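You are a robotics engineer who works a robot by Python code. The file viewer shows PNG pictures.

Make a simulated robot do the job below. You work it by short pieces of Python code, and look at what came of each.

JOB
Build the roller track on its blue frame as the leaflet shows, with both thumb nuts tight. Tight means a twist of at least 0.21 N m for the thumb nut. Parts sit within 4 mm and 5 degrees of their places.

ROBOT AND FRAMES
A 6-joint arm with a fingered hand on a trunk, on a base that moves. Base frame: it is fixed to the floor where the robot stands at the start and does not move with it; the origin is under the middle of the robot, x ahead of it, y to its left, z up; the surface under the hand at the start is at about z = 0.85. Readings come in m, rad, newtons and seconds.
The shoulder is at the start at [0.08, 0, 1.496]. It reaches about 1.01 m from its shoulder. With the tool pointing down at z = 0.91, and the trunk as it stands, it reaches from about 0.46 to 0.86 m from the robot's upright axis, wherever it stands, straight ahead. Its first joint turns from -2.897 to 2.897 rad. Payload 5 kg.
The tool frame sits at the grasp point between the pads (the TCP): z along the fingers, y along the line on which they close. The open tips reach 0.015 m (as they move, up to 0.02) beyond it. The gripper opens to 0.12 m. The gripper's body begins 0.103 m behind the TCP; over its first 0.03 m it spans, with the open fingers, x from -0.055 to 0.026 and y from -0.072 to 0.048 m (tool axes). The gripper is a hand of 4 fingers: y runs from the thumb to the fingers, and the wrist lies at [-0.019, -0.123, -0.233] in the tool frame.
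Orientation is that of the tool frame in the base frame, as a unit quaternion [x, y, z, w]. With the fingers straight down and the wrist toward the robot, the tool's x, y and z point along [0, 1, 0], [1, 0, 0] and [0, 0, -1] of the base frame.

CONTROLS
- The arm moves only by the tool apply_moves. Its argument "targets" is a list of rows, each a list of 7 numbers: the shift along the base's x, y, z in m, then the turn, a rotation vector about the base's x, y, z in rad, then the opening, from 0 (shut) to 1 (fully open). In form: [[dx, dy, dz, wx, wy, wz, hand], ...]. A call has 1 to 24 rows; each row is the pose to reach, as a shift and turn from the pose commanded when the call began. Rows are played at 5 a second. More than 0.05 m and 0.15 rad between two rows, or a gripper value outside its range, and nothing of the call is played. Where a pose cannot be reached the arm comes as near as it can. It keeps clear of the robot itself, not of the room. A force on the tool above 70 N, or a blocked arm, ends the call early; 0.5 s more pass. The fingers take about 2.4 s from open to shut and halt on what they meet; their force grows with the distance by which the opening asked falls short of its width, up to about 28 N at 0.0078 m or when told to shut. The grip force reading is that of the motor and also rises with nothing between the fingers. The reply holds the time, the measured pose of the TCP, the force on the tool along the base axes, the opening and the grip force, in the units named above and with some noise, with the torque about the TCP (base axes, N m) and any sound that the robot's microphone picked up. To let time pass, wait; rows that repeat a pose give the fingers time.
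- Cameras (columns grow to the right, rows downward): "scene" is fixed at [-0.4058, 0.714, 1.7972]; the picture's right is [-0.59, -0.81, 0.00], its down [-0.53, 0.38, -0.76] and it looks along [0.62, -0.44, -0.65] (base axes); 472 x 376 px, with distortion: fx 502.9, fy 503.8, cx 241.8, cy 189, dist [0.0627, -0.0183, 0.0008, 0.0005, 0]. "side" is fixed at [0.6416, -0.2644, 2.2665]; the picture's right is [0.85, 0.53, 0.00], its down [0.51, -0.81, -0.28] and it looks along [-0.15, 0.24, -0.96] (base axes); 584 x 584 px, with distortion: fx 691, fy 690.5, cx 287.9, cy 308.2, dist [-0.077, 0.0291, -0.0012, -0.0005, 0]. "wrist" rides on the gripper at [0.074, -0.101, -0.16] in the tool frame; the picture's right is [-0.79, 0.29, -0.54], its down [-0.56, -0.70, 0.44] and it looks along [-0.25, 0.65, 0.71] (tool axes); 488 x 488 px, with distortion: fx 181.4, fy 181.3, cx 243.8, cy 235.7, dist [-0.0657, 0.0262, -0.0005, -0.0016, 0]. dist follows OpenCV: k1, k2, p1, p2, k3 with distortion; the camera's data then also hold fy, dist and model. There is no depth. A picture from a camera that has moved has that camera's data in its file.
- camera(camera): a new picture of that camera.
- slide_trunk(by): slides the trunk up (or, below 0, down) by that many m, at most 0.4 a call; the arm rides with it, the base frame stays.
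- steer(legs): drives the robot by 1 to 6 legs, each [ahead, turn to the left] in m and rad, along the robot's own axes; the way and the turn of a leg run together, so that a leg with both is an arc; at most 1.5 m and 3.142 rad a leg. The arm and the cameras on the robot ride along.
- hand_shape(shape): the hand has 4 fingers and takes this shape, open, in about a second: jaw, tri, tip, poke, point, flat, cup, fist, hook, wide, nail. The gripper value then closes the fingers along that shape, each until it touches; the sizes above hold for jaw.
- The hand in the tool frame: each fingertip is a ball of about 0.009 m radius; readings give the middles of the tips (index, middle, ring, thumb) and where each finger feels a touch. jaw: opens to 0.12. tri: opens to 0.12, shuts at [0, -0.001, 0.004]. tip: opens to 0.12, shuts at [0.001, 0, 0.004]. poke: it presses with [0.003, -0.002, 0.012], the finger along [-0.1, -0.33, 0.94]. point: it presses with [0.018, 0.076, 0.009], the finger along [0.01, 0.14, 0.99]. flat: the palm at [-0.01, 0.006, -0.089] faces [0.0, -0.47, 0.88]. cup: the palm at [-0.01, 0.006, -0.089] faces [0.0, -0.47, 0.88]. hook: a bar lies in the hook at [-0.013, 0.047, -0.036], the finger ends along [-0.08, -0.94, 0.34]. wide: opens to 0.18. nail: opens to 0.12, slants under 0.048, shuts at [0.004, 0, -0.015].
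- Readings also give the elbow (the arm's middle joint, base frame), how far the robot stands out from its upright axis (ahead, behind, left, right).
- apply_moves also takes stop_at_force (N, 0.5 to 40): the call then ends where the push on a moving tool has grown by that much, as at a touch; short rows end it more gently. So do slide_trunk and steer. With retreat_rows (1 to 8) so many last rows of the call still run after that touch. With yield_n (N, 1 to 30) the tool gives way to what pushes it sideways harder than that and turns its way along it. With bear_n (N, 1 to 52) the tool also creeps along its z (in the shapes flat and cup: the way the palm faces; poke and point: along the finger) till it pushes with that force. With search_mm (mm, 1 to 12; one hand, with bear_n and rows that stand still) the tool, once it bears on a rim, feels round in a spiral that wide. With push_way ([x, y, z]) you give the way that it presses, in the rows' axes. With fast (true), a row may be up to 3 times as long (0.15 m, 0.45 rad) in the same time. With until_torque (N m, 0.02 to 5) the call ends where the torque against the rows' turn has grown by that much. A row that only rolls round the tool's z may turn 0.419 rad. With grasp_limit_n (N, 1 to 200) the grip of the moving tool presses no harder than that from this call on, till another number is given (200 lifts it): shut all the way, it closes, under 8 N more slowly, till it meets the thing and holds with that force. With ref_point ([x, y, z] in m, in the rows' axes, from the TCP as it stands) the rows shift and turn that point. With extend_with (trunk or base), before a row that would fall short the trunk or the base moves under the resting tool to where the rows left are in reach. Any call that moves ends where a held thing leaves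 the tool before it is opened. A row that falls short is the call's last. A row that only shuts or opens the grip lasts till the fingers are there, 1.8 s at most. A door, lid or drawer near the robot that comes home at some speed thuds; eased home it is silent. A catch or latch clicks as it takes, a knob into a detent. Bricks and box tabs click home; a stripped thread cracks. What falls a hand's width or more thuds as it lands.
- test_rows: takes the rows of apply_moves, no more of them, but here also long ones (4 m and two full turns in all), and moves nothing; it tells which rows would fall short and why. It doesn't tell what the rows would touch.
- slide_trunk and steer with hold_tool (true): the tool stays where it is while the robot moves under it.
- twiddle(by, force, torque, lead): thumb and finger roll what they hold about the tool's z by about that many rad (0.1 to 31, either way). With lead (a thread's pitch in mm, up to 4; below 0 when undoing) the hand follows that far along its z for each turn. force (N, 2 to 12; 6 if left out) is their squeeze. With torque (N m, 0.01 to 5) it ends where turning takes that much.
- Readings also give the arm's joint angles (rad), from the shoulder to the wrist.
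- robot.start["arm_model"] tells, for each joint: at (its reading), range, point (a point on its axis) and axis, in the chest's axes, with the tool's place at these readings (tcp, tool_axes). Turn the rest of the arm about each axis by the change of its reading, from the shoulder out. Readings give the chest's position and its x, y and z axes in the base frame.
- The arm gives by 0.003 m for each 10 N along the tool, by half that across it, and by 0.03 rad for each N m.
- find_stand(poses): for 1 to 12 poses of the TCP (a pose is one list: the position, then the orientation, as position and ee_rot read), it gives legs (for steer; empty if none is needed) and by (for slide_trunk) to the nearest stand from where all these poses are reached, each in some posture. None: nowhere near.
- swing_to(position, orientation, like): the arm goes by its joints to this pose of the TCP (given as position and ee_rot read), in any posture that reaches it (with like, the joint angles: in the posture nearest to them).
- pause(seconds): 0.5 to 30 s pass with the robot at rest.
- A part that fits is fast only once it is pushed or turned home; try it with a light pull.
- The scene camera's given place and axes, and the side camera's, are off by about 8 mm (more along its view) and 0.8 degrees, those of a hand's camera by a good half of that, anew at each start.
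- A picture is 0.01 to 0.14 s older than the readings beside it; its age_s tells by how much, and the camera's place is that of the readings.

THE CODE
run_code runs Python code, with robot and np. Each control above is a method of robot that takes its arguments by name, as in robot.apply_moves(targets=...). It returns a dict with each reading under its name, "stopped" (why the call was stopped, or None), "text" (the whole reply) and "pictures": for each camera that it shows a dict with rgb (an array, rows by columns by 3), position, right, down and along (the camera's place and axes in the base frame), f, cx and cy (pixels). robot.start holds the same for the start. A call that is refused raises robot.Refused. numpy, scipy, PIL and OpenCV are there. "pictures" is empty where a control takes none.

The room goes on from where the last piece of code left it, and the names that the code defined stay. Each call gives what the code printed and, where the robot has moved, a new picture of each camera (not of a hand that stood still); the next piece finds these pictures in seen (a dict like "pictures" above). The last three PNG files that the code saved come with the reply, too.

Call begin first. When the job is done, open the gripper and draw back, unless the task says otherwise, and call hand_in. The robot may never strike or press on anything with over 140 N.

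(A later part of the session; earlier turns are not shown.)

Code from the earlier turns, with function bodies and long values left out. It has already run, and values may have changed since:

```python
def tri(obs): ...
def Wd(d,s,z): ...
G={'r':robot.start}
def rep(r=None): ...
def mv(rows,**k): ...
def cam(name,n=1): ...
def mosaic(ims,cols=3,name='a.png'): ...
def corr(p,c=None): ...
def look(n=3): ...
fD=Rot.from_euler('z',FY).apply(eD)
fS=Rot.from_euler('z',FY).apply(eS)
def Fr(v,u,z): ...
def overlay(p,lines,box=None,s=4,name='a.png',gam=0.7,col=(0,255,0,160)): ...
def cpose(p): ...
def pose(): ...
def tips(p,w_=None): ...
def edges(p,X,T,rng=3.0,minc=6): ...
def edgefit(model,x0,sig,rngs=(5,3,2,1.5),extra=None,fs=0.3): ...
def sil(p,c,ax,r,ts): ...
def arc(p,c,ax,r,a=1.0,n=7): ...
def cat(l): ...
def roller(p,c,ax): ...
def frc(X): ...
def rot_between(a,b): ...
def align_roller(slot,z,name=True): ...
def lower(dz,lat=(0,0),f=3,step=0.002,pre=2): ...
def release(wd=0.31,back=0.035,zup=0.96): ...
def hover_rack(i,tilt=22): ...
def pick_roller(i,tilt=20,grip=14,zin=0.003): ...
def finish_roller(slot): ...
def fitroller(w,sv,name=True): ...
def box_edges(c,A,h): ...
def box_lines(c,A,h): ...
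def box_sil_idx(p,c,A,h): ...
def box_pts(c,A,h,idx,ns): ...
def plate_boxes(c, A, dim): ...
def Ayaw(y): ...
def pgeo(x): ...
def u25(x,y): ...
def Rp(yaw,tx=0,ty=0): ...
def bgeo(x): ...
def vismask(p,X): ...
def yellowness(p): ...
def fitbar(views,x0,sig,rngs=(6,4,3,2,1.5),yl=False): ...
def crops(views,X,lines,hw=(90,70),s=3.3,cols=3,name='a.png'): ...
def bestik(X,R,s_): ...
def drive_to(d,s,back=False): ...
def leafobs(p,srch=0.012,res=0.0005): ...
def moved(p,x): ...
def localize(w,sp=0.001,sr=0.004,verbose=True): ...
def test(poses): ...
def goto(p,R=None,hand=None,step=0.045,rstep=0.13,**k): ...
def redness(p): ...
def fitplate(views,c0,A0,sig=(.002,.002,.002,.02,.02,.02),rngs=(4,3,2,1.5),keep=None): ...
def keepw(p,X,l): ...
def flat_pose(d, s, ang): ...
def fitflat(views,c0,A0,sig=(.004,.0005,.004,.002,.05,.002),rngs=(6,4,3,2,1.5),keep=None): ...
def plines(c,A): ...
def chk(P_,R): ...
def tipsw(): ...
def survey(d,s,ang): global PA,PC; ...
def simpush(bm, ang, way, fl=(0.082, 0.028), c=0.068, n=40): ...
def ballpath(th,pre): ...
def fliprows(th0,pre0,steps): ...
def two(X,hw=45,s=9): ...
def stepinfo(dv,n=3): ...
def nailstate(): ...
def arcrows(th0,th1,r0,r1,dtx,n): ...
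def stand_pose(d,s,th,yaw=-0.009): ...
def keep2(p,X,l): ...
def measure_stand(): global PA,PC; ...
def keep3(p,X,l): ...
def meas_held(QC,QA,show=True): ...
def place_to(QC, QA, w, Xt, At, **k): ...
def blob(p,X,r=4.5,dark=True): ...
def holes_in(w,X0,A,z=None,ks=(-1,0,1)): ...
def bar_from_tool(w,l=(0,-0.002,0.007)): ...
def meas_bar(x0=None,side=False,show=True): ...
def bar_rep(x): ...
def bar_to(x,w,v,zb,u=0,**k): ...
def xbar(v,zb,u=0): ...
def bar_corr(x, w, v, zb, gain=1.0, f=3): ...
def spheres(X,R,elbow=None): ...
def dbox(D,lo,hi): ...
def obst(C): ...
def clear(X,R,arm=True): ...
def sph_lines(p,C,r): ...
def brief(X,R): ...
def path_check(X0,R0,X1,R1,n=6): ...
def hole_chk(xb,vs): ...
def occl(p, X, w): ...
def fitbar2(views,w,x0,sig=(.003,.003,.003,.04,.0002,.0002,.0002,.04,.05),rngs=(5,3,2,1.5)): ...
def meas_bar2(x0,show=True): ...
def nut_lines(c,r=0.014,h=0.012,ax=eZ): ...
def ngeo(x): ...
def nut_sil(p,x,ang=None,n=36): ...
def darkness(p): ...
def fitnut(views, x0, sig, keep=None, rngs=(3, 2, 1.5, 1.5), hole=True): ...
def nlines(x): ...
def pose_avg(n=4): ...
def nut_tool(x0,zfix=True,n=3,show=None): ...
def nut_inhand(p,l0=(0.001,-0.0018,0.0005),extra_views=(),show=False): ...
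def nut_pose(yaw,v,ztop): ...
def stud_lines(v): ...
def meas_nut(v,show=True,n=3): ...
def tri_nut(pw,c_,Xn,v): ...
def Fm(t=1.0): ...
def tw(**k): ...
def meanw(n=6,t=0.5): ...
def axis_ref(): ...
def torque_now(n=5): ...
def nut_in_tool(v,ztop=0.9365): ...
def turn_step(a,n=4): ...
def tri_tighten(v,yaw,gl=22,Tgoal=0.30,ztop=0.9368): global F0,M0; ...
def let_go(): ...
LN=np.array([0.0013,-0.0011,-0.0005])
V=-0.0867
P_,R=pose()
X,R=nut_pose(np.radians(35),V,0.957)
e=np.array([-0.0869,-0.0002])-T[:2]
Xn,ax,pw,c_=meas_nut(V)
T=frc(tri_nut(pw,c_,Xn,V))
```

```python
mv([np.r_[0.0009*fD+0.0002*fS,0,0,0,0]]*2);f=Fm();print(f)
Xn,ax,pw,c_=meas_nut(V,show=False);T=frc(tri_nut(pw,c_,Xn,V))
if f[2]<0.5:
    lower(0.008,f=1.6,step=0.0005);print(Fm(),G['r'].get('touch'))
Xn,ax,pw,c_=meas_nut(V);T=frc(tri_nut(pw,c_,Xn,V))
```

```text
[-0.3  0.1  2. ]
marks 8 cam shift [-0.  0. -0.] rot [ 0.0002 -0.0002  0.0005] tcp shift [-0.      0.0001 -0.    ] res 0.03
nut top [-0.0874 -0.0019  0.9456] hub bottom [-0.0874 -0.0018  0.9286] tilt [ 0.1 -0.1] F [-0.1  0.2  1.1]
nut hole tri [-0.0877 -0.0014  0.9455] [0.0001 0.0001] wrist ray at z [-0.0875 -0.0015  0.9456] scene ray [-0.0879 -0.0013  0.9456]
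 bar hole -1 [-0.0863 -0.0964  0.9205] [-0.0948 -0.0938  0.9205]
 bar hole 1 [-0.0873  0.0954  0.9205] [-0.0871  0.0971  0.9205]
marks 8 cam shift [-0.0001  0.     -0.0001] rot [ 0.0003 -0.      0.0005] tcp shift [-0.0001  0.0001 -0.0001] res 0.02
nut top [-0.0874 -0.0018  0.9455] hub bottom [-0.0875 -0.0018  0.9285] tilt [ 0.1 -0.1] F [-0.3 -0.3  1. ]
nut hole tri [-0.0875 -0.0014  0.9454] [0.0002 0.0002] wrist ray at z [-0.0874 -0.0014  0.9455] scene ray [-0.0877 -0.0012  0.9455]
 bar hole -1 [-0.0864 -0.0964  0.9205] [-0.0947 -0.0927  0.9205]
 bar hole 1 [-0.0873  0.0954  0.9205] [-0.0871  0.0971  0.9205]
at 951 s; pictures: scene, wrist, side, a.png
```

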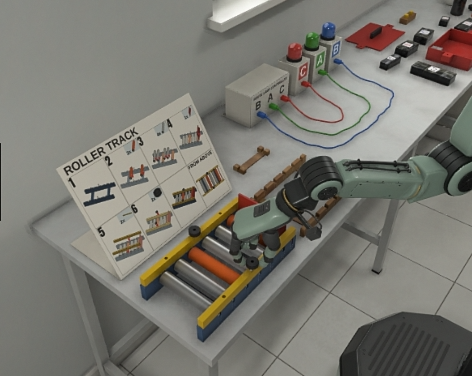

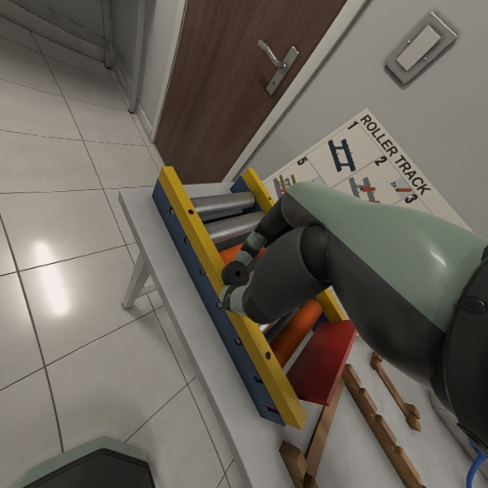

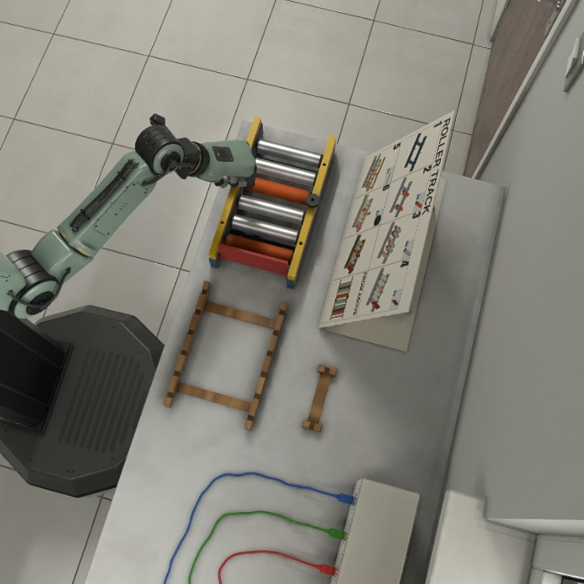

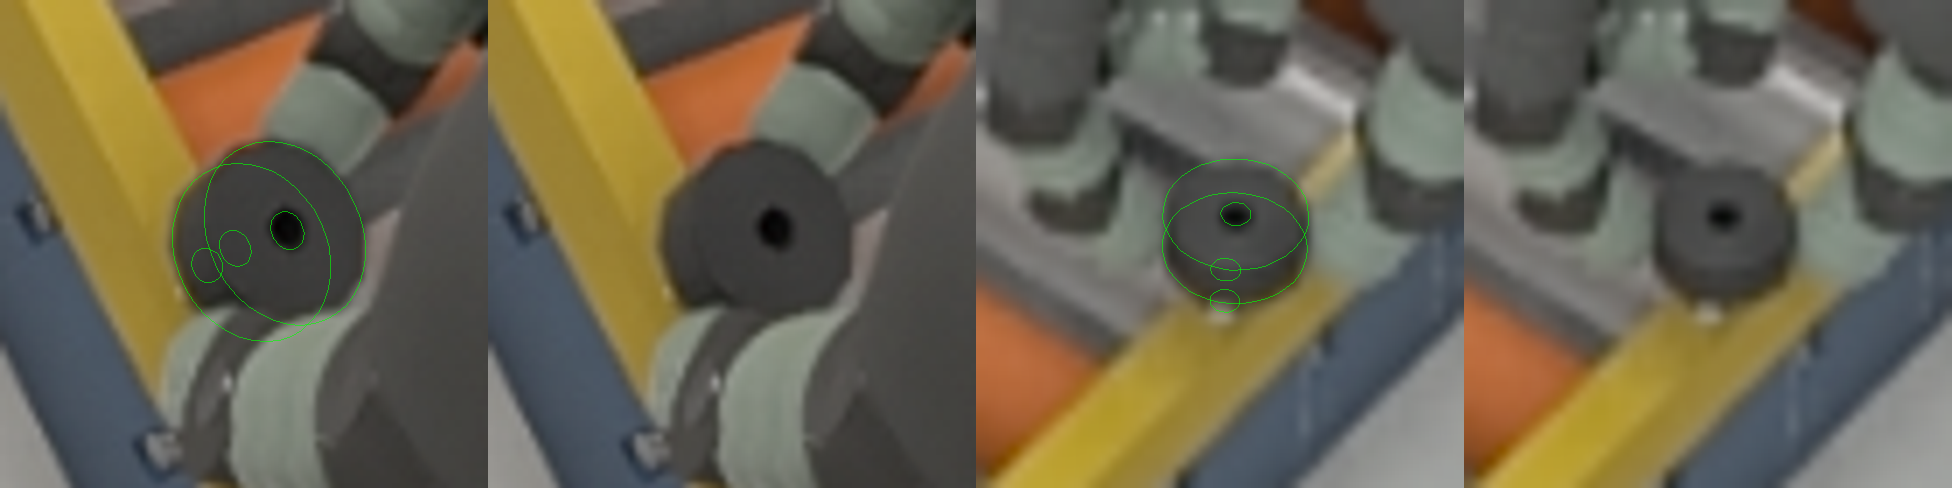

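```python
def tri_q():
    w=look(3);pw=localize(w,verbose=False);c_=corr(cam('scene',3));P_,R=cpose(w);Xn=P_+pw.get('dt',0)+R@LN
    a=blob(pw,Xn,4)[0];b=blob(c_,Xn,2.2)[0];T,e=tri([(pw,*a),(c_,*b)]);f=np.array(G['r']['mean force']);print('nut',frc(T),'F',np.round([f@fD,f@fS,f[2]],1));return frc(T),f
TG=np.array([-0.0868,-0.0001])
for i in range(4):
    T,f=tri_q();e=TG-T[:2]
    if f[2]<0.3 or np.linalg.norm(e)<0.0003: break
    mv([np.r_[0.8*(e[0]*fD+e[1]*fS),0,0,0,0]]*3)
T,f=tri_q()
Xn,ax,pw,c_=meas_nut(V)
```

```text
nut [-0.0875 -0.0013  0.9455] F [0.1 0.2 0.9]
nut [-0.0865 -0.0006  0.9451] F [ 0.3  0.1 -0. ]
nut [-0.0866 -0.0005  0.9453] F [ 0.  -0.2  0.1]
marks 8 cam shift [ 0.0003 -0.0001 -0.0001] rot [-0.0014 -0.     -0.0003] tcp shift [ 0.0003 -0.0004 -0.0001] res 0.03
nut top [-0.0868 -0.0011  0.9458] hub bottom [-0.0869 -0.001   0.9288] tilt [ 0.1 -0.2] F [ 0.  -0.1 -0. ]
at 954 s; pictures: scene, wrist, side, a.png
```

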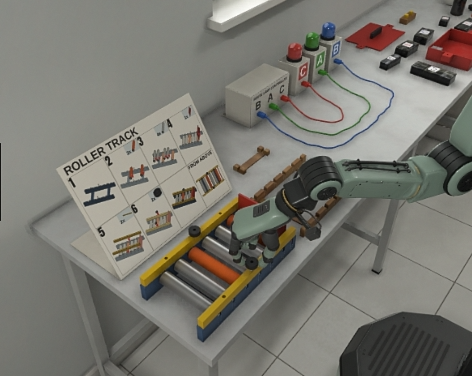

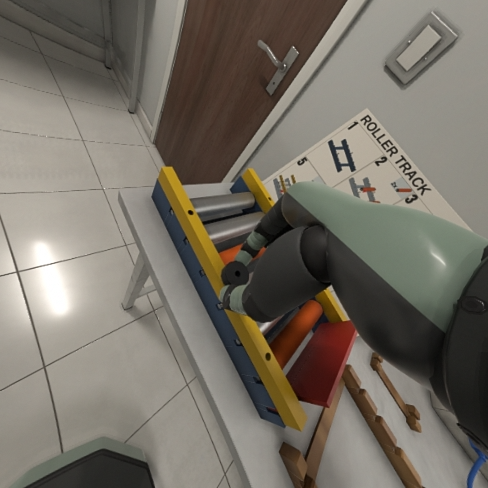

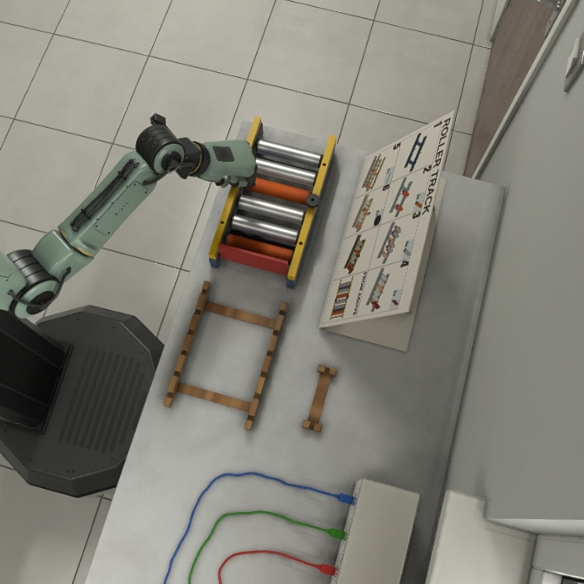

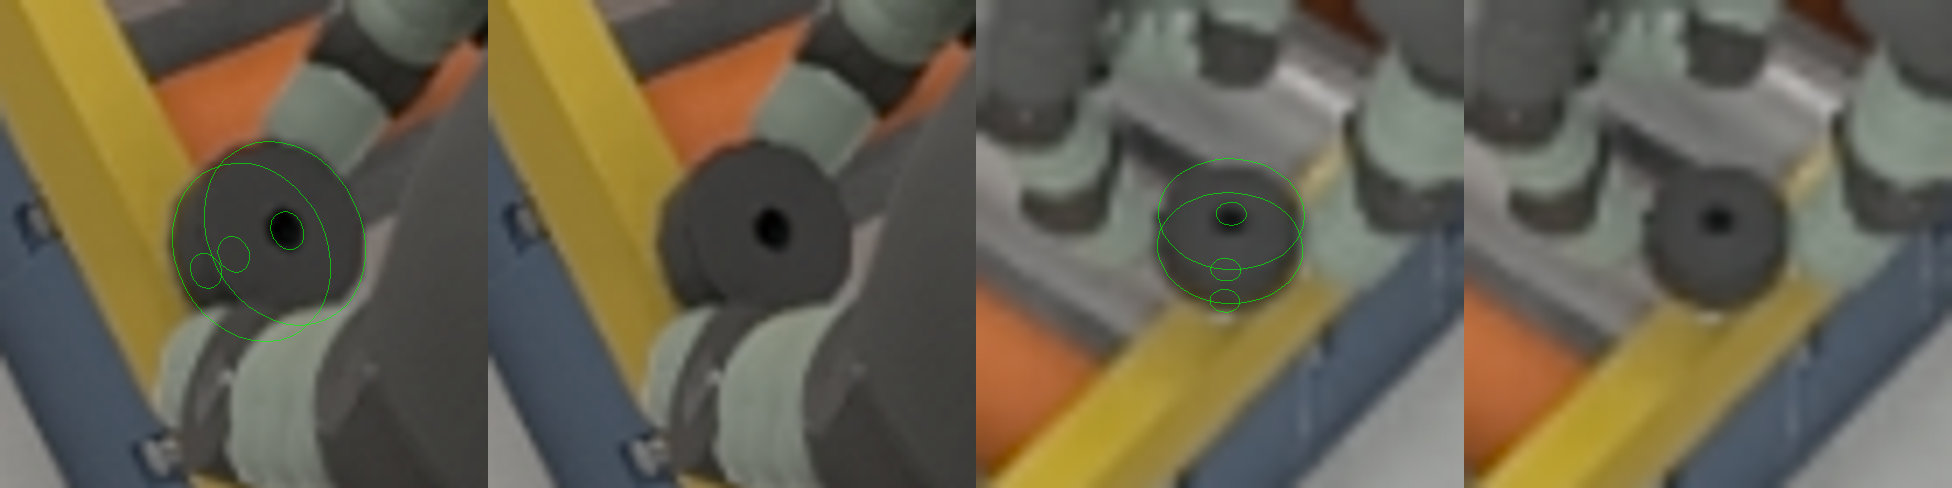

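```python
for i in range(3):
    lower(0.004,lat=(0,0.0002 if i==0 else 0),f=1.6,step=0.0005);T,f=tri_q()
    if f[2]>1.0 or T[2]<0.9405: break
print(G['r'].get('touch'))
Xn,ax,pw,c_=meas_nut(V)
```

```text
t 955.5 stop None dsz [0.252  0.192  0.9411] F(dsz) [ 0.  -1.7  0.9] M [-0.01 -0.01 -0.01] w 0.0258 g 4.1 q [-1.0, 0.169, 0.0, 1.696, -0.271, -1.246, 0.422]
nut [-0.0864  0.0004  0.9411] F [ 1.4 -1.5 -0.2]
t 957.4 stop stopped in row 5: the force on the tool changed by as much as was asked; the commanded pose now lies on the row's line, as far along as the tool got dsz [0.2514 0.1922 0.9396] F(dsz) [ 0.6 -1.4 -0.8] M [-0.02 -0.    0.02] w 0.0257 g 3.0 q [-0.997, 0.168, 0.0, 1.695, -0.267, -1.243, 0.421]
nut [-0.0849 -0.001   0.9389] F [ 0.7 -1.3 -1.5]
[[0.0011, 0.0145, 0.0056], None, None, [0.0016, -0.0162, 0.0046]]
marks 8 cam shift [0.0003 0.0003 0.0001] rot [ 0.0012 -0.0009  0.002 ] tcp shift [0.0005 0.0007 0.0003] res 0.03
nut top [-0.0853 -0.0011  0.9397] hub bottom [-0.0853 -0.0011  0.9227] tilt [ 0.1 -0.1] F [ 0.2 -1.3 -1.2]
at 958 s; pictures: scene, wrist, side, a.png
```

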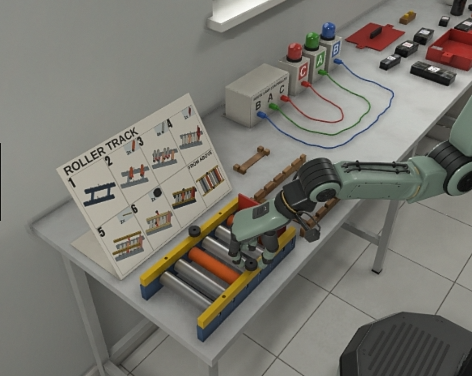

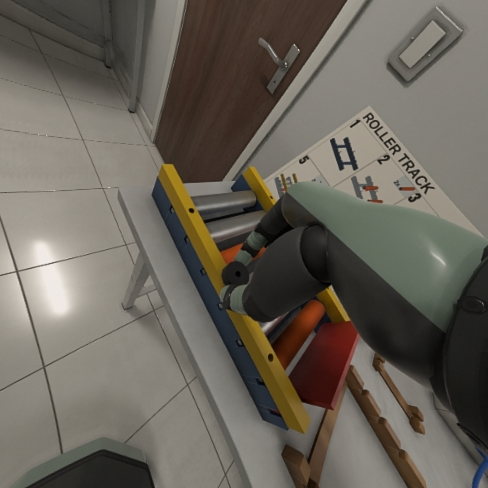

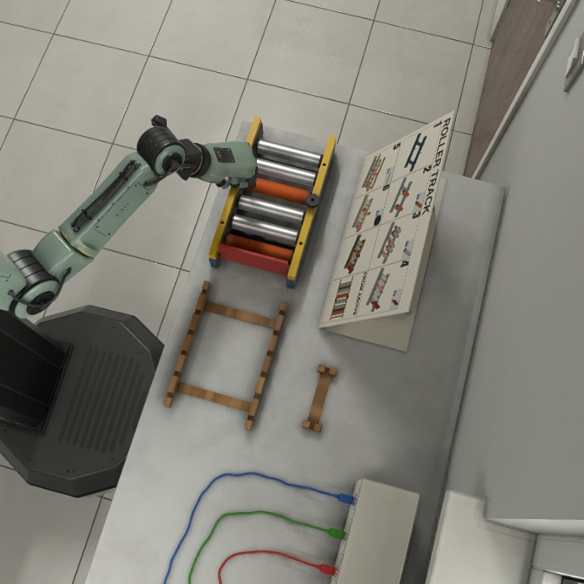

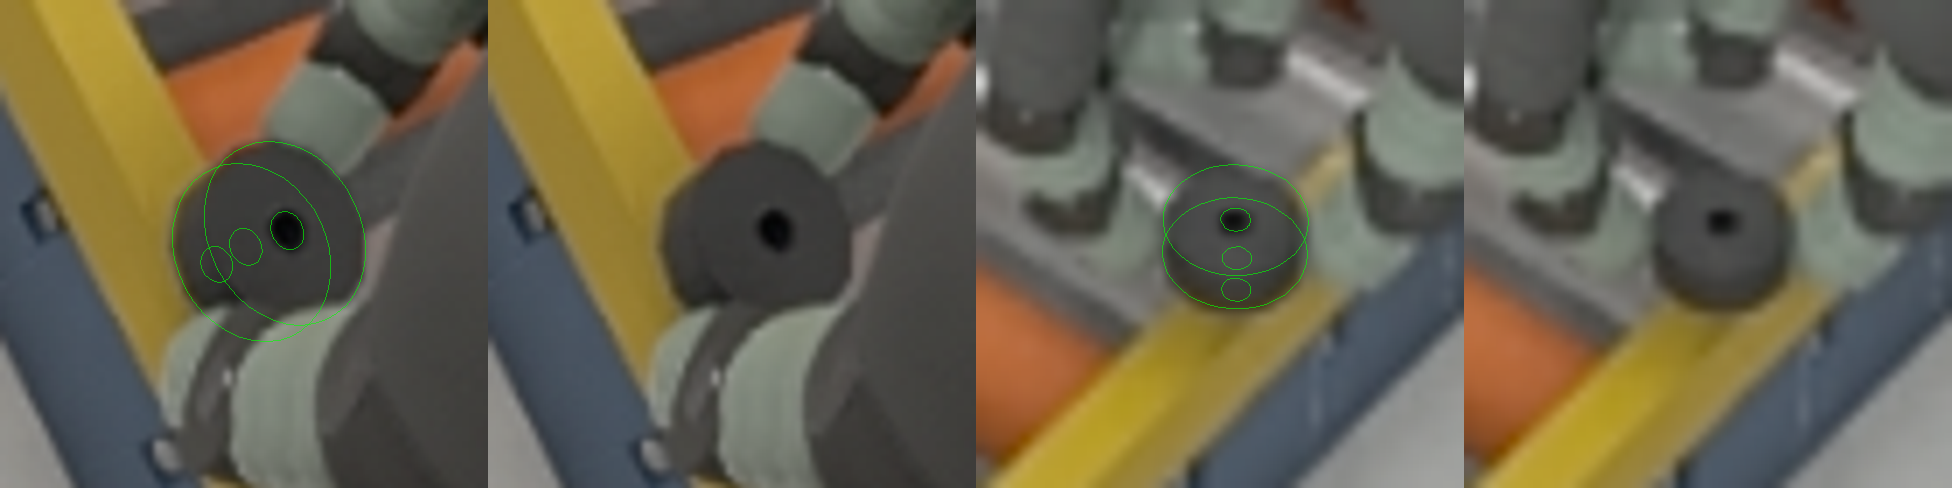

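```python
mv([np.r_[-0.0003*fS+[0,0,-0.0005],0,0,0,0]]*3);print(Fm())
tw(by=3.14,force=6,torque=0.1,lead=1.25)
Xn,ax,pw,c_=meas_nut(V);T=frc(tri_nut(pw,c_,Xn,V))
```

```text
[ 2.2 -1.2 -0.9]
clock: 973.2
position: [0.1865, 0.255, 0.9391]
contact_force: [0.2, 0.6, 0.3]
moment: [-0.01, 0.01, -0.01]
width: 0.0281
grip_force: 0.0
fingertips: [[0.009, 0.0233, 0.0054], [-0.0115, -0.0029, -0.0607], [-0.0328, -0.0069, -0.0702], [-0.0076, -0.0257, 0.0027]]
joint angles: [-0.998, 0.168, 0.0, 1.693, -0.271, -1.241, 0.422]
fingers rolled: 3.142
strokes: 6
stopped None
marks 8 cam shift [0.0008 0.0001 0.    ] rot [ 0.0001 -0.0004  0.0012] tcp shift [0.0009 0.0002 0.0001] res 0.04
nut top [-0.0868 -0.0007  0.9402] hub bottom [-0.0868 -0.0006  0.9232] tilt [ 0.1 -0.2] F [-0.1  0.2 -0.1]
nut hole tri [-0.085  -0.0008  0.9386] [0. 0.] wrist ray at z [-0.0862 -0.0008  0.9402] scene ray [-0.0859  0.0004  0.9402]
 bar hole -1 [-0.0864 -0.0965  0.9205] [-0.0908 -0.0947  0.9205]
 bar hole 1 [-0.0874  0.0954  0.9205] [-0.0871  0.0971  0.9205]
at 974 s; pictures: scene, wrist, side, a.png
```

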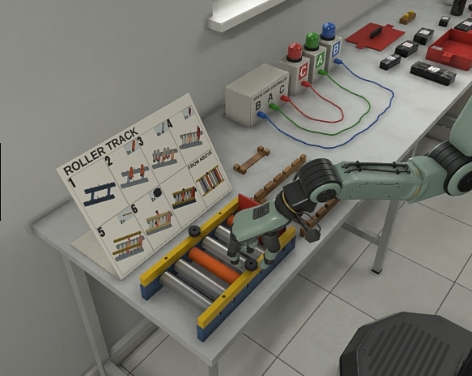

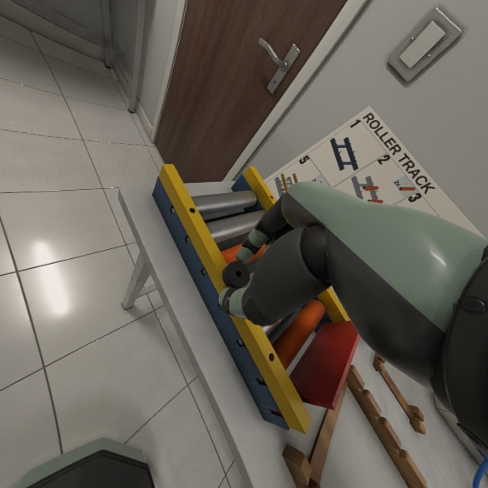

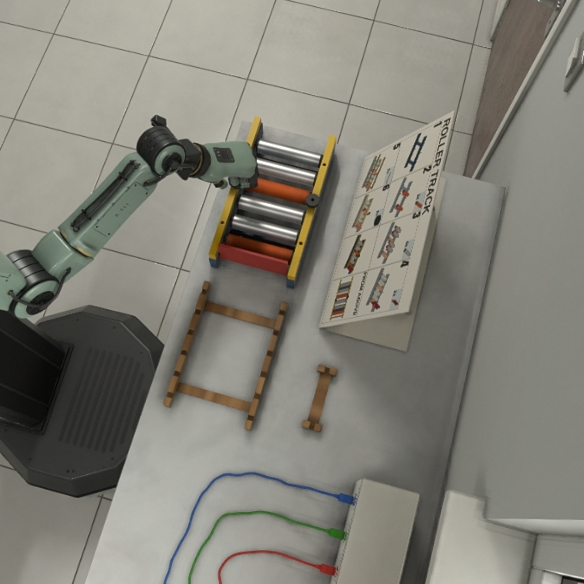

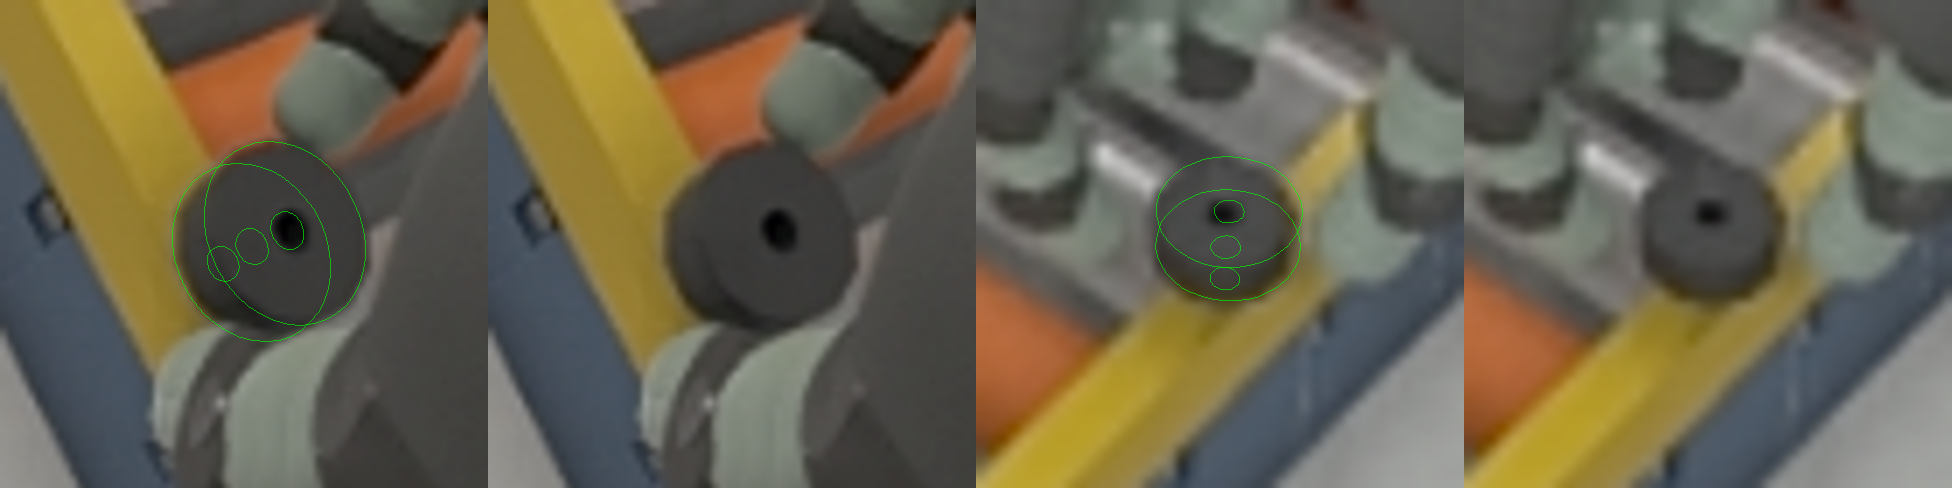

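```python
tw(by=12,force=6,torque=0.1,lead=1.25)
Xn,ax,pw,c_=meas_nut(V);T=frc(tri_nut(pw,c_,Fr(V,0,0.937),V))
```

```text
clock: 1012.1
position: [0.1862, 0.2555, 0.9372]
contact_force: [0.3, 0.3, -0.3]
mean force: [0.37, -0.01, -0.02]
moment: [0.05, 0.02, -0.03]
width: 0.0277
grip_force: 0.0
fingertips: [[0.0098, 0.0229, 0.005], [-0.0106, -0.0046, -0.0586], [-0.0327, -0.0071, -0.0704], [-0.0091, -0.025, 0.0029]]
joint angles: [-0.998, 0.166, 0.0, 1.688, -0.271, -1.234, 0.424]
fingers rolled: 12.025
strokes: 18
stopped None
marks 8 cam shift [ 0.0001 -0.0003 -0.0002] rot [-0.0003  0.0009 -0.0011] tcp shift [-0.0001 -0.0005 -0.0003] res 0.04
nut top [-0.0864 -0.0004  0.9373] hub bottom [-0.0864 -0.0004  0.9203] tilt [ 0.  -0.2] F [-0.1 -0.1 -0.1]
nut hole tri [-0.0852 -0.0004  0.9361] [0.0001 0.0001] wrist ray at z [-0.0858 -0.0004  0.937 ] scene ray [-0.0858  0.0003  0.937 ]
 bar hole -1 [-0.0863 -0.0961  0.9205] [-0.0883 -0.0974  0.9205]
 bar hole 1 [-0.0872  0.0954  0.9205] [-0.0871  0.0971  0.9205]
at 1013 s; pictures: scene, wrist, side, a.png
```

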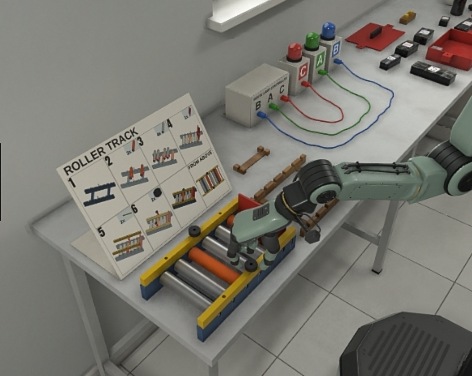

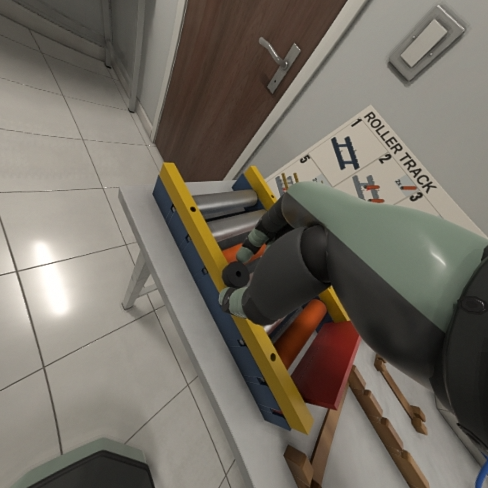

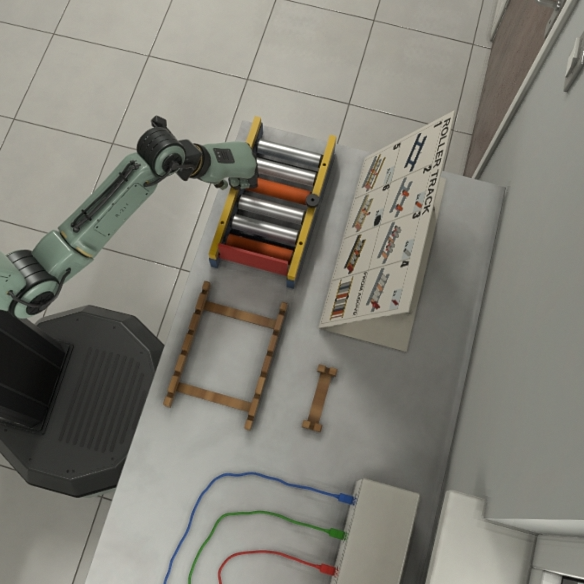

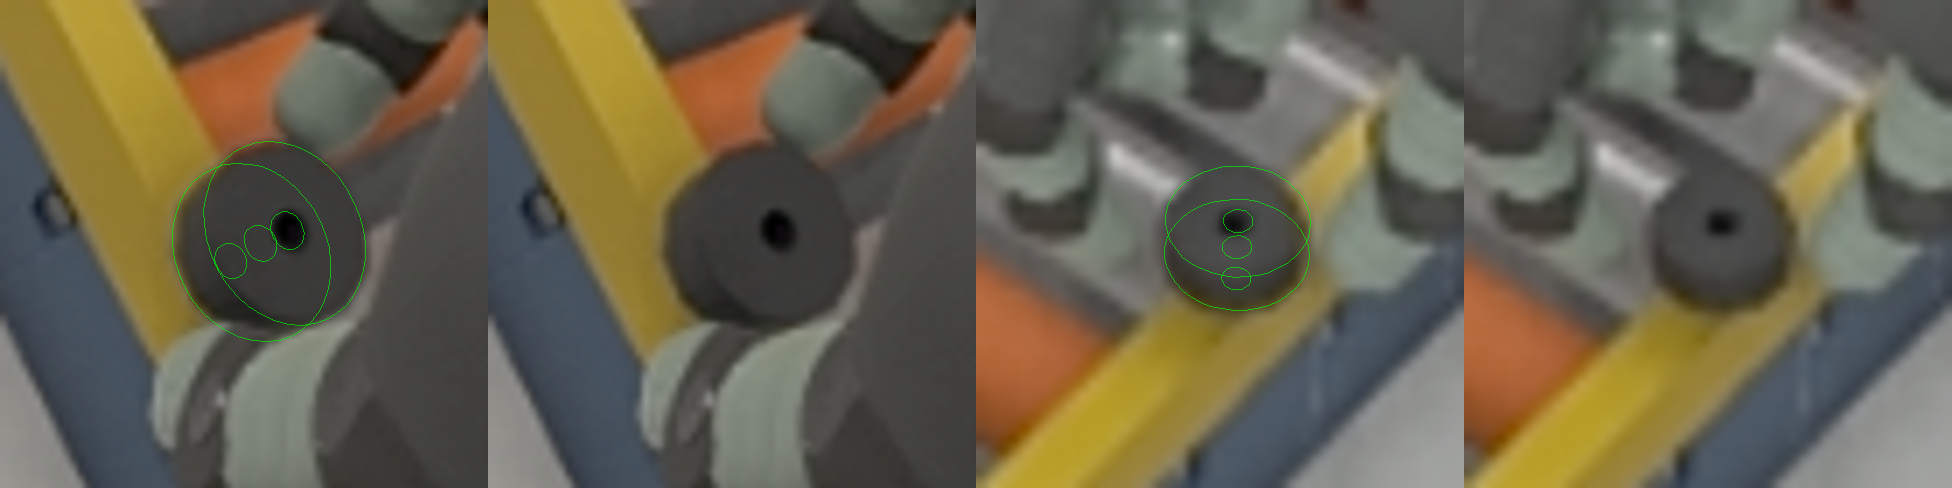

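```python
tw(by=9,force=6,torque=0.1,lead=1.25)
Xn,ax,pw,c_=meas_nut(V);T=frc(tri_nut(pw,c_,Fr(V,0,0.936),V))
```

```text
clock: 1042.1
position: [0.1865, 0.2544, 0.9335]
contact_force: [0.0, -0.5, 0.5]
mean force: [-0.09, 0.24, 0.13]
moment: [0.03, -0.03, 0.01]
width: 0.0333
grip_force: 0.1
fingertips: [[0.0017, 0.0264, 0.0049], [-0.0116, -0.0037, -0.0556], [-0.0328, -0.0091, -0.0662], [-0.0008, -0.027, 0.0039]]
joint angles: [-1.127, 0.264, 0.0, 1.543, -0.6, -1.487, 1.114]
fingers rolled: 3.91
strokes: 7
stopped: the twist at the wrist rose to the torque asked for
stopped the twist at the wrist rose to the torque asked for
marks 16 cam shift [-0.0008  0.0007 -0.0002] rot [-0.0006  0.0002 -0.0002] tcp shift [-0.0009  0.0006 -0.0002] res 0.03
nut top [-0.0864 -0.      0.9348] hub bottom [-0.0864  0.0005  0.9178] tilt [-0.1 -1.7] F [ 0.1 -0.  -0.2]
nut hole tri [-0.0844 -0.0018  0.9337] [0. 0.] wrist ray at z [-0.0859 -0.0008  0.936 ] scene ray [-0.0855 -0.0002  0.936 ]
 bar hole -1 [-0.0869 -0.0954  0.9205] [-0.0861 -0.0939  0.9205]
 bar hole 1 [-0.088   0.0959  0.9205] [-0.0871  0.0971  0.9205]
at 1043 s; pictures: scene, wrist, side, a.png
```

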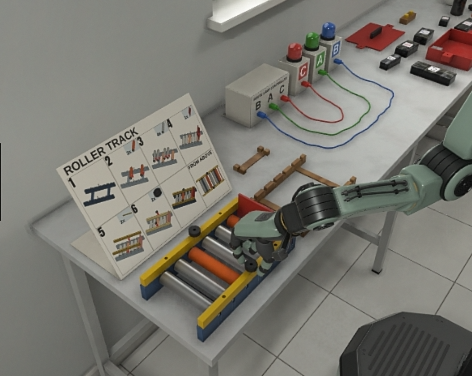

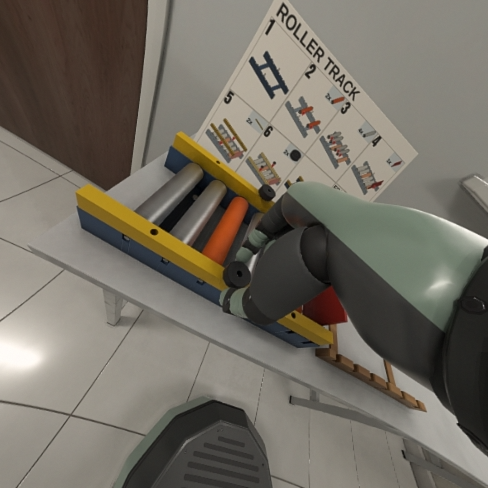

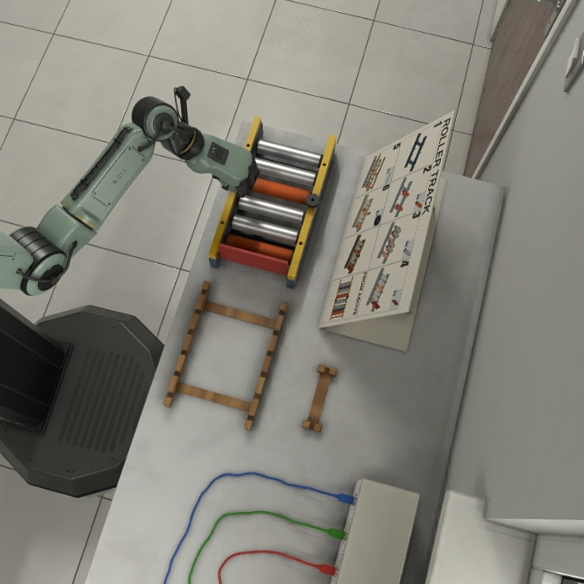

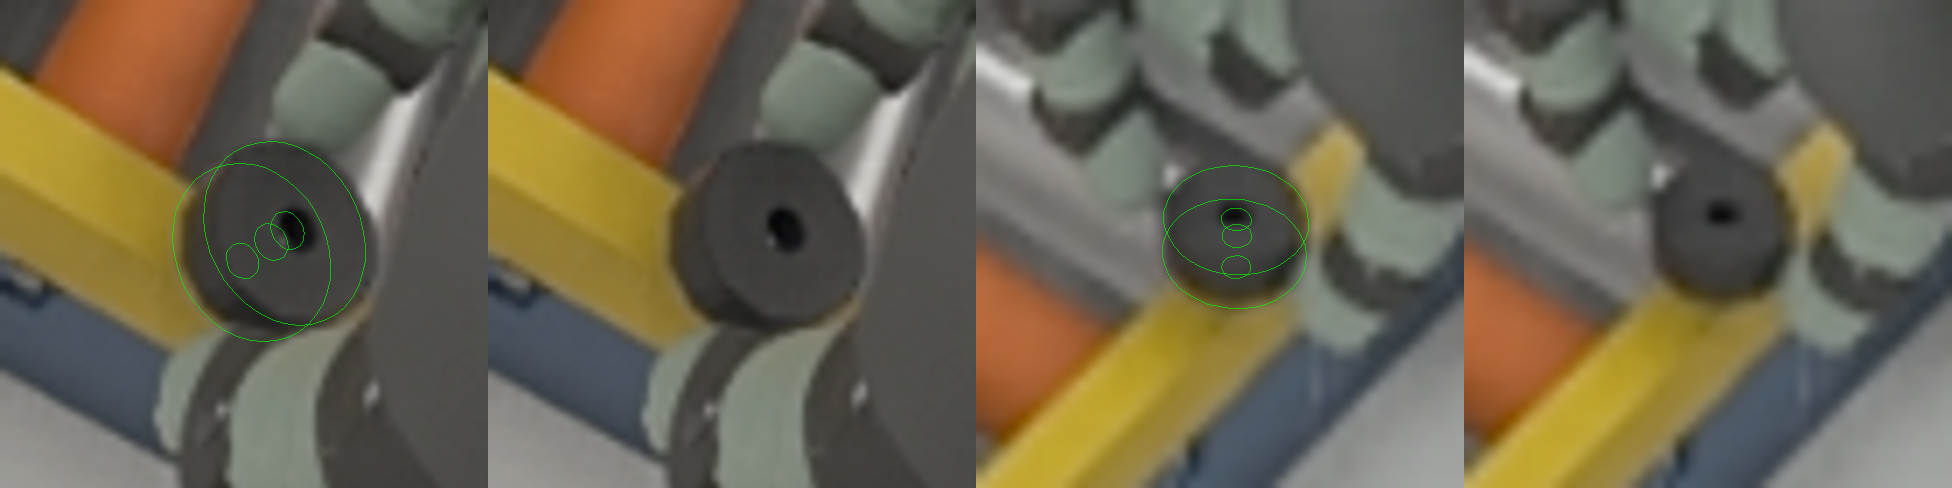

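```python
mv([[0,0,0,0,0,0,0.36]]*2)
mv([[0,0,0.008*(i+1),0,0,0,0.36] for i in range(5)],stop_at_force=4);rep()
G['r']=robot.hand_shape(shape='tri');G['hand']=1.0
mv([[0,0,0,0,0,0,0.36]]*3)
tri_tighten(-0.086,32,gl=20,Tgoal=0.29,ztop=0.936)
l,R,pw=nut_in_tool(-0.086,0.936);crops([pw,corr(cam('scene',3))],Fr(-0.0864,0,0.93),[],hw=(35,35),s=12,cols=2)
```

```text
t 1045.7 stop None dsz [0.2521 0.1916 0.9746] F(dsz) [ 0.4 -0.2 -0.5] M [-0.02 -0.    0.  ] w 0.0402 g 0.1 q [-1.127, 0.281, 0.0, 1.637, -0.597, -1.58, 1.052]
t 1052.4 stop None dsz [0.2499 0.192  0.937 ] F(dsz) [ 0.6  0.  -0.2] M [ 0.04 -0.01 -0.02] w 0.0432 g 0.0 q [-1.012, 0.171, 0.0, 1.681, -0.304, -1.253, 0.482]
hole [-0.0851 -0.0004  0.936 ] in tool [0.0001 0.0005 0.0004]
hole [-0.0857 -0.0004  0.936 ] in tool [ 0.0001  0.0002 -0.0011]
bias [0.0201 0.0853 0.0562] [-0.0012 -0.0075 -0.0025]
t 1060.8 stop None dsz [0.2498 0.1935 0.9357] F(dsz) [-2.3 -0.3  0. ] M [-0.02  0.03 -0.02] w 0.021 g 20.4 q [-1.012, 0.173, 0.0, 1.674, -0.304, -1.25, 0.485]
[[0.0112, 0.0172, 0.0048], [-0.0106, 0.0179, 0.0041], [-0.0329, -0.0049, -0.0771], [0.0007, -0.0221, 0.0037]] [[0.0071, 0.0113, 0.0045], [-0.0085, 0.0117, 0.0037], None, [-0.0005, -0.0141, 0.0036]]
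-0.03416666666666667 [-1.6883 -1.3175 -0.0362]
0.05 None T 0.038 F [-2.9 -0.5 -0.4] tips [0.0103, 0.0144, 0.004] [-0.011, 0.0168, 0.0038] [-0.0002, -0.0222, 0.003] g 19.8 []
0.1 None T 0.098 F [-3.1  1.  -0.2] tips [0.0109, 0.0163, 0.0049] [-0.0112, 0.0177, 0.0045] [-0.0009, -0.0215, 0.0026] g 20.2 []
0.15 None T 0.153 F [-2.5  1.  -0. ] tips [0.0106, 0.016, 0.0035] [-0.0112, 0.0177, 0.0045] [-0.0009, -0.0215, 0.0026] g 20.3 []
0.2 None T 0.262 F [-2.7  1.5 -0.5] tips [0.0106, 0.016, 0.0035] [-0.0112, 0.0177, 0.0045] [0.0003, -0.021, 0.0037] g 20.1 []
0.24 None T 0.289 F [-3.5  0.3 -0. ] tips [0.0106, 0.016, 0.0035] [-0.0112, 0.0177, 0.0045] [0.0003, -0.021, 0.0037] g 20.0 []
0.27 None T 0.291 F [-2.3  1.3 -0.2] tips [0.0106, 0.016, 0.0035] [-0.0112, 0.0177, 0.0045] [0.0003, -0.021, 0.0037] g 19.8 []
held (np.float64(0.2575), array([-2.6562, -0.0562, -0.0387])) [[0.0118, 0.0158, 0.0053], [-0.0138, 0.0165, 0.004], [-0.0329, -0.0049, -0.0771], [0.002, -0.0199, 0.0033]]
hole [-0.0856 -0.0009  0.936 ] in tool [ 0.0004  0.0012 -0.0015]
at 1080 s; pictures: scene, wrist, side, a.png
```

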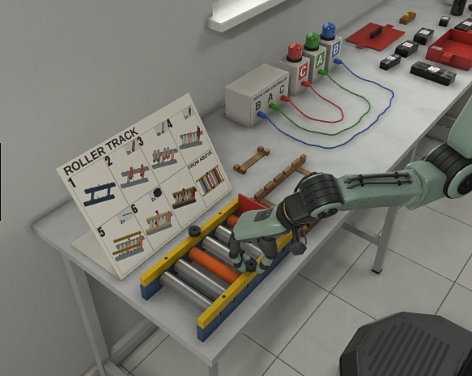

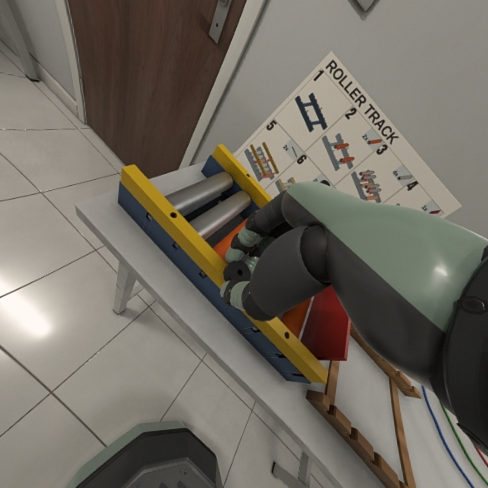

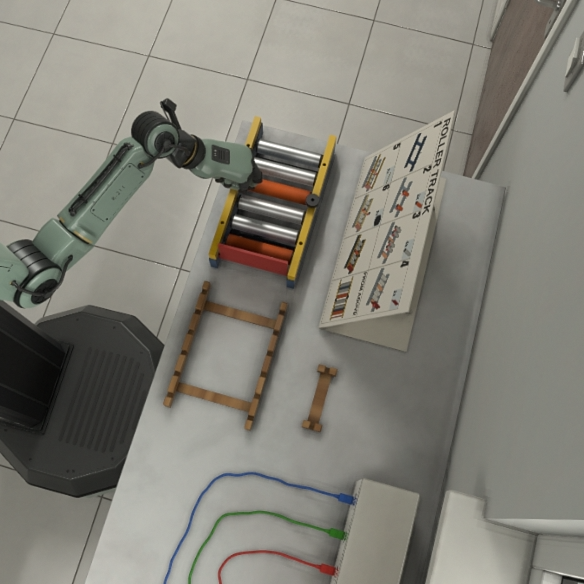

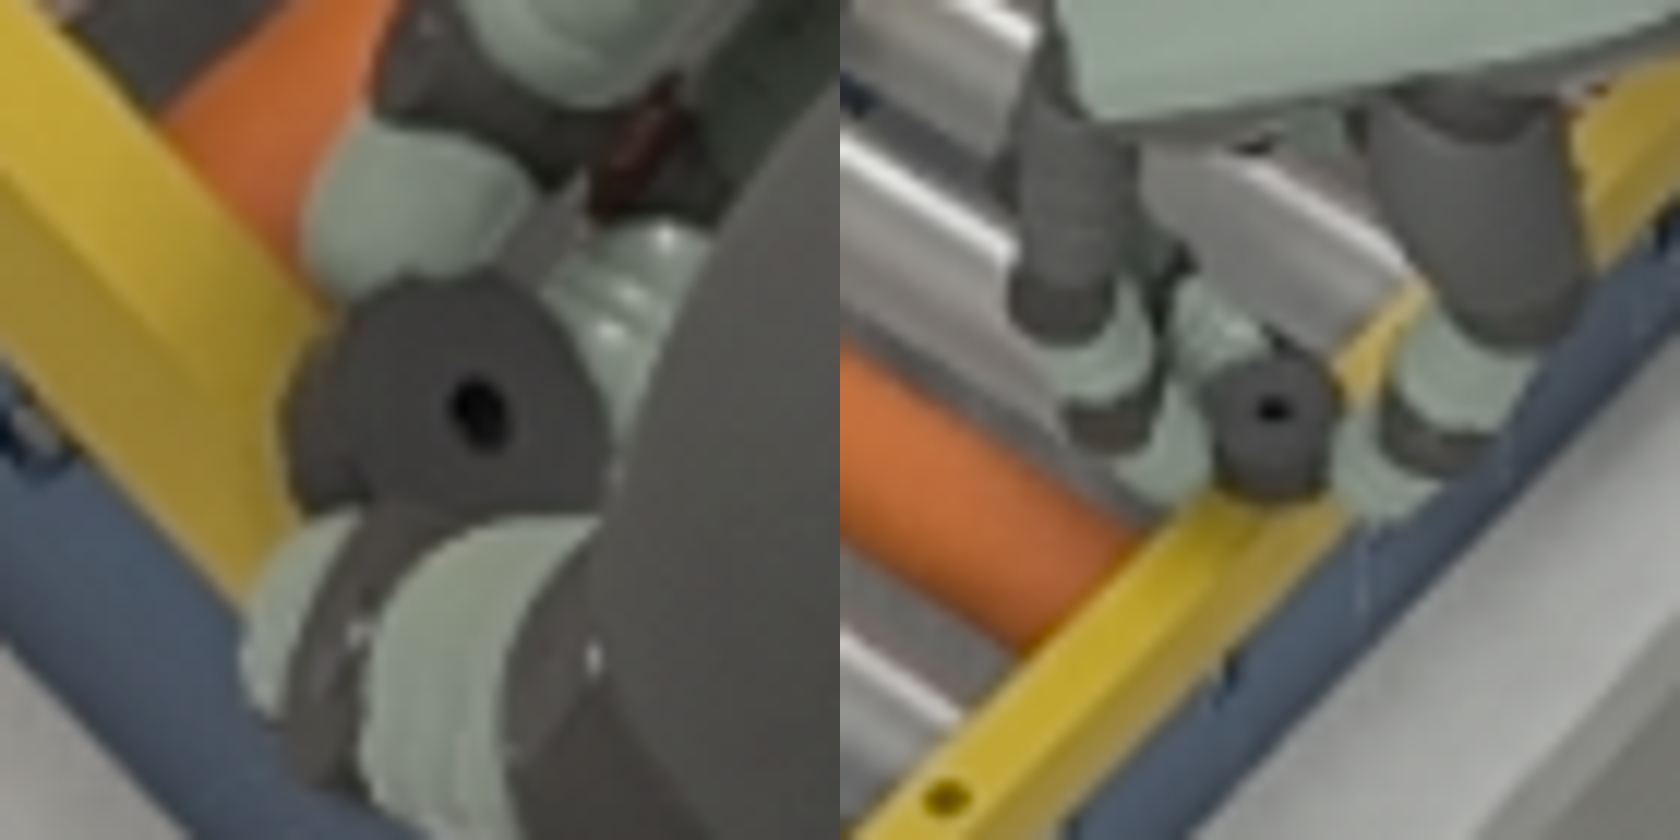

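```python
let_go()
p,R=pose();goto(np.r_[p[:2],1.02],None,step=0.015)
goto(Fr(-0.06,-0.05,1.03),Rp(np.radians(10)),step=0.02);wa=localize(look(3))
goto(Wd(0.33,-0.16,1.06),Rp(np.radians(60)),step=0.03);wb=localize(look(3))
c_=corr(cam('scene',4));s_=corr(cam('side',4))
mosaic([overlay(wa,[],(40,100,380,440),900/340,None),overlay(wb,[],(40,60,380,400),900/340,None)],2,'a.png')
mosaic([overlay(c_,[],(125,170,315,360),900/190,None),overlay(s_,[],(180,110,370,300),900/190,None)],2,'b.png')
```

```text
t 1081.3 stop None dsz [0.249  0.1934 0.9346] F(dsz) [-1.4 -2.4 -0.4] M [-0.01  0.02  0.16] w 0.0195 g 12.9 q [-1.077, 0.208, 0.0, 1.625, -0.473, -1.354, 0.798]
t 1082.2 stop None dsz [0.2494 0.1934 0.9349] F(dsz) [-1.5 -1.5 -0.3] M [-0.02 -0.01  0.07] w 0.0194 g 5.2 q [-1.077, 0.208, 0.0, 1.625, -0.475, -1.354, 0.799]
t 1084.8 stop None dsz [0.2512 0.1933 0.9352] F(dsz) [-0.2  1.2  0.7] M [-0.04 -0.02 -0.03] w 0.0381 g 0.1 q [-1.077, 0.209, 0.0, 1.623, -0.475, -1.356, 0.803]
free (np.float64(0.019166666666666665), array([ 0.1883, -0.0908, -0.1862]))
t 1089.9 stop None dsz [0.2518 0.1931 0.9757] F(dsz) [-0.4  0.5  0.7] M [ 0.01 -0.   -0.02] w 0.0381 g 0.2 q [-1.077, 0.23, 0.0, 1.714, -0.466, -1.454, 0.75]
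marks 13 cam shift [-0.0002 -0.0002 -0.0003] rot [-0.0008  0.0012 -0.0014] tcp shift [-0.0005 -0.0005 -0.0003] res 0.03
marks 11 cam shift [ 0.0004  0.     -0.0001] rot [ 0.0004 -0.0009 -0.0014] tcp shift [ 0.0006 -0.0001  0.0001] res 0.05
at 1096 s; pictures: scene, wrist, side, a.png, b.png
```

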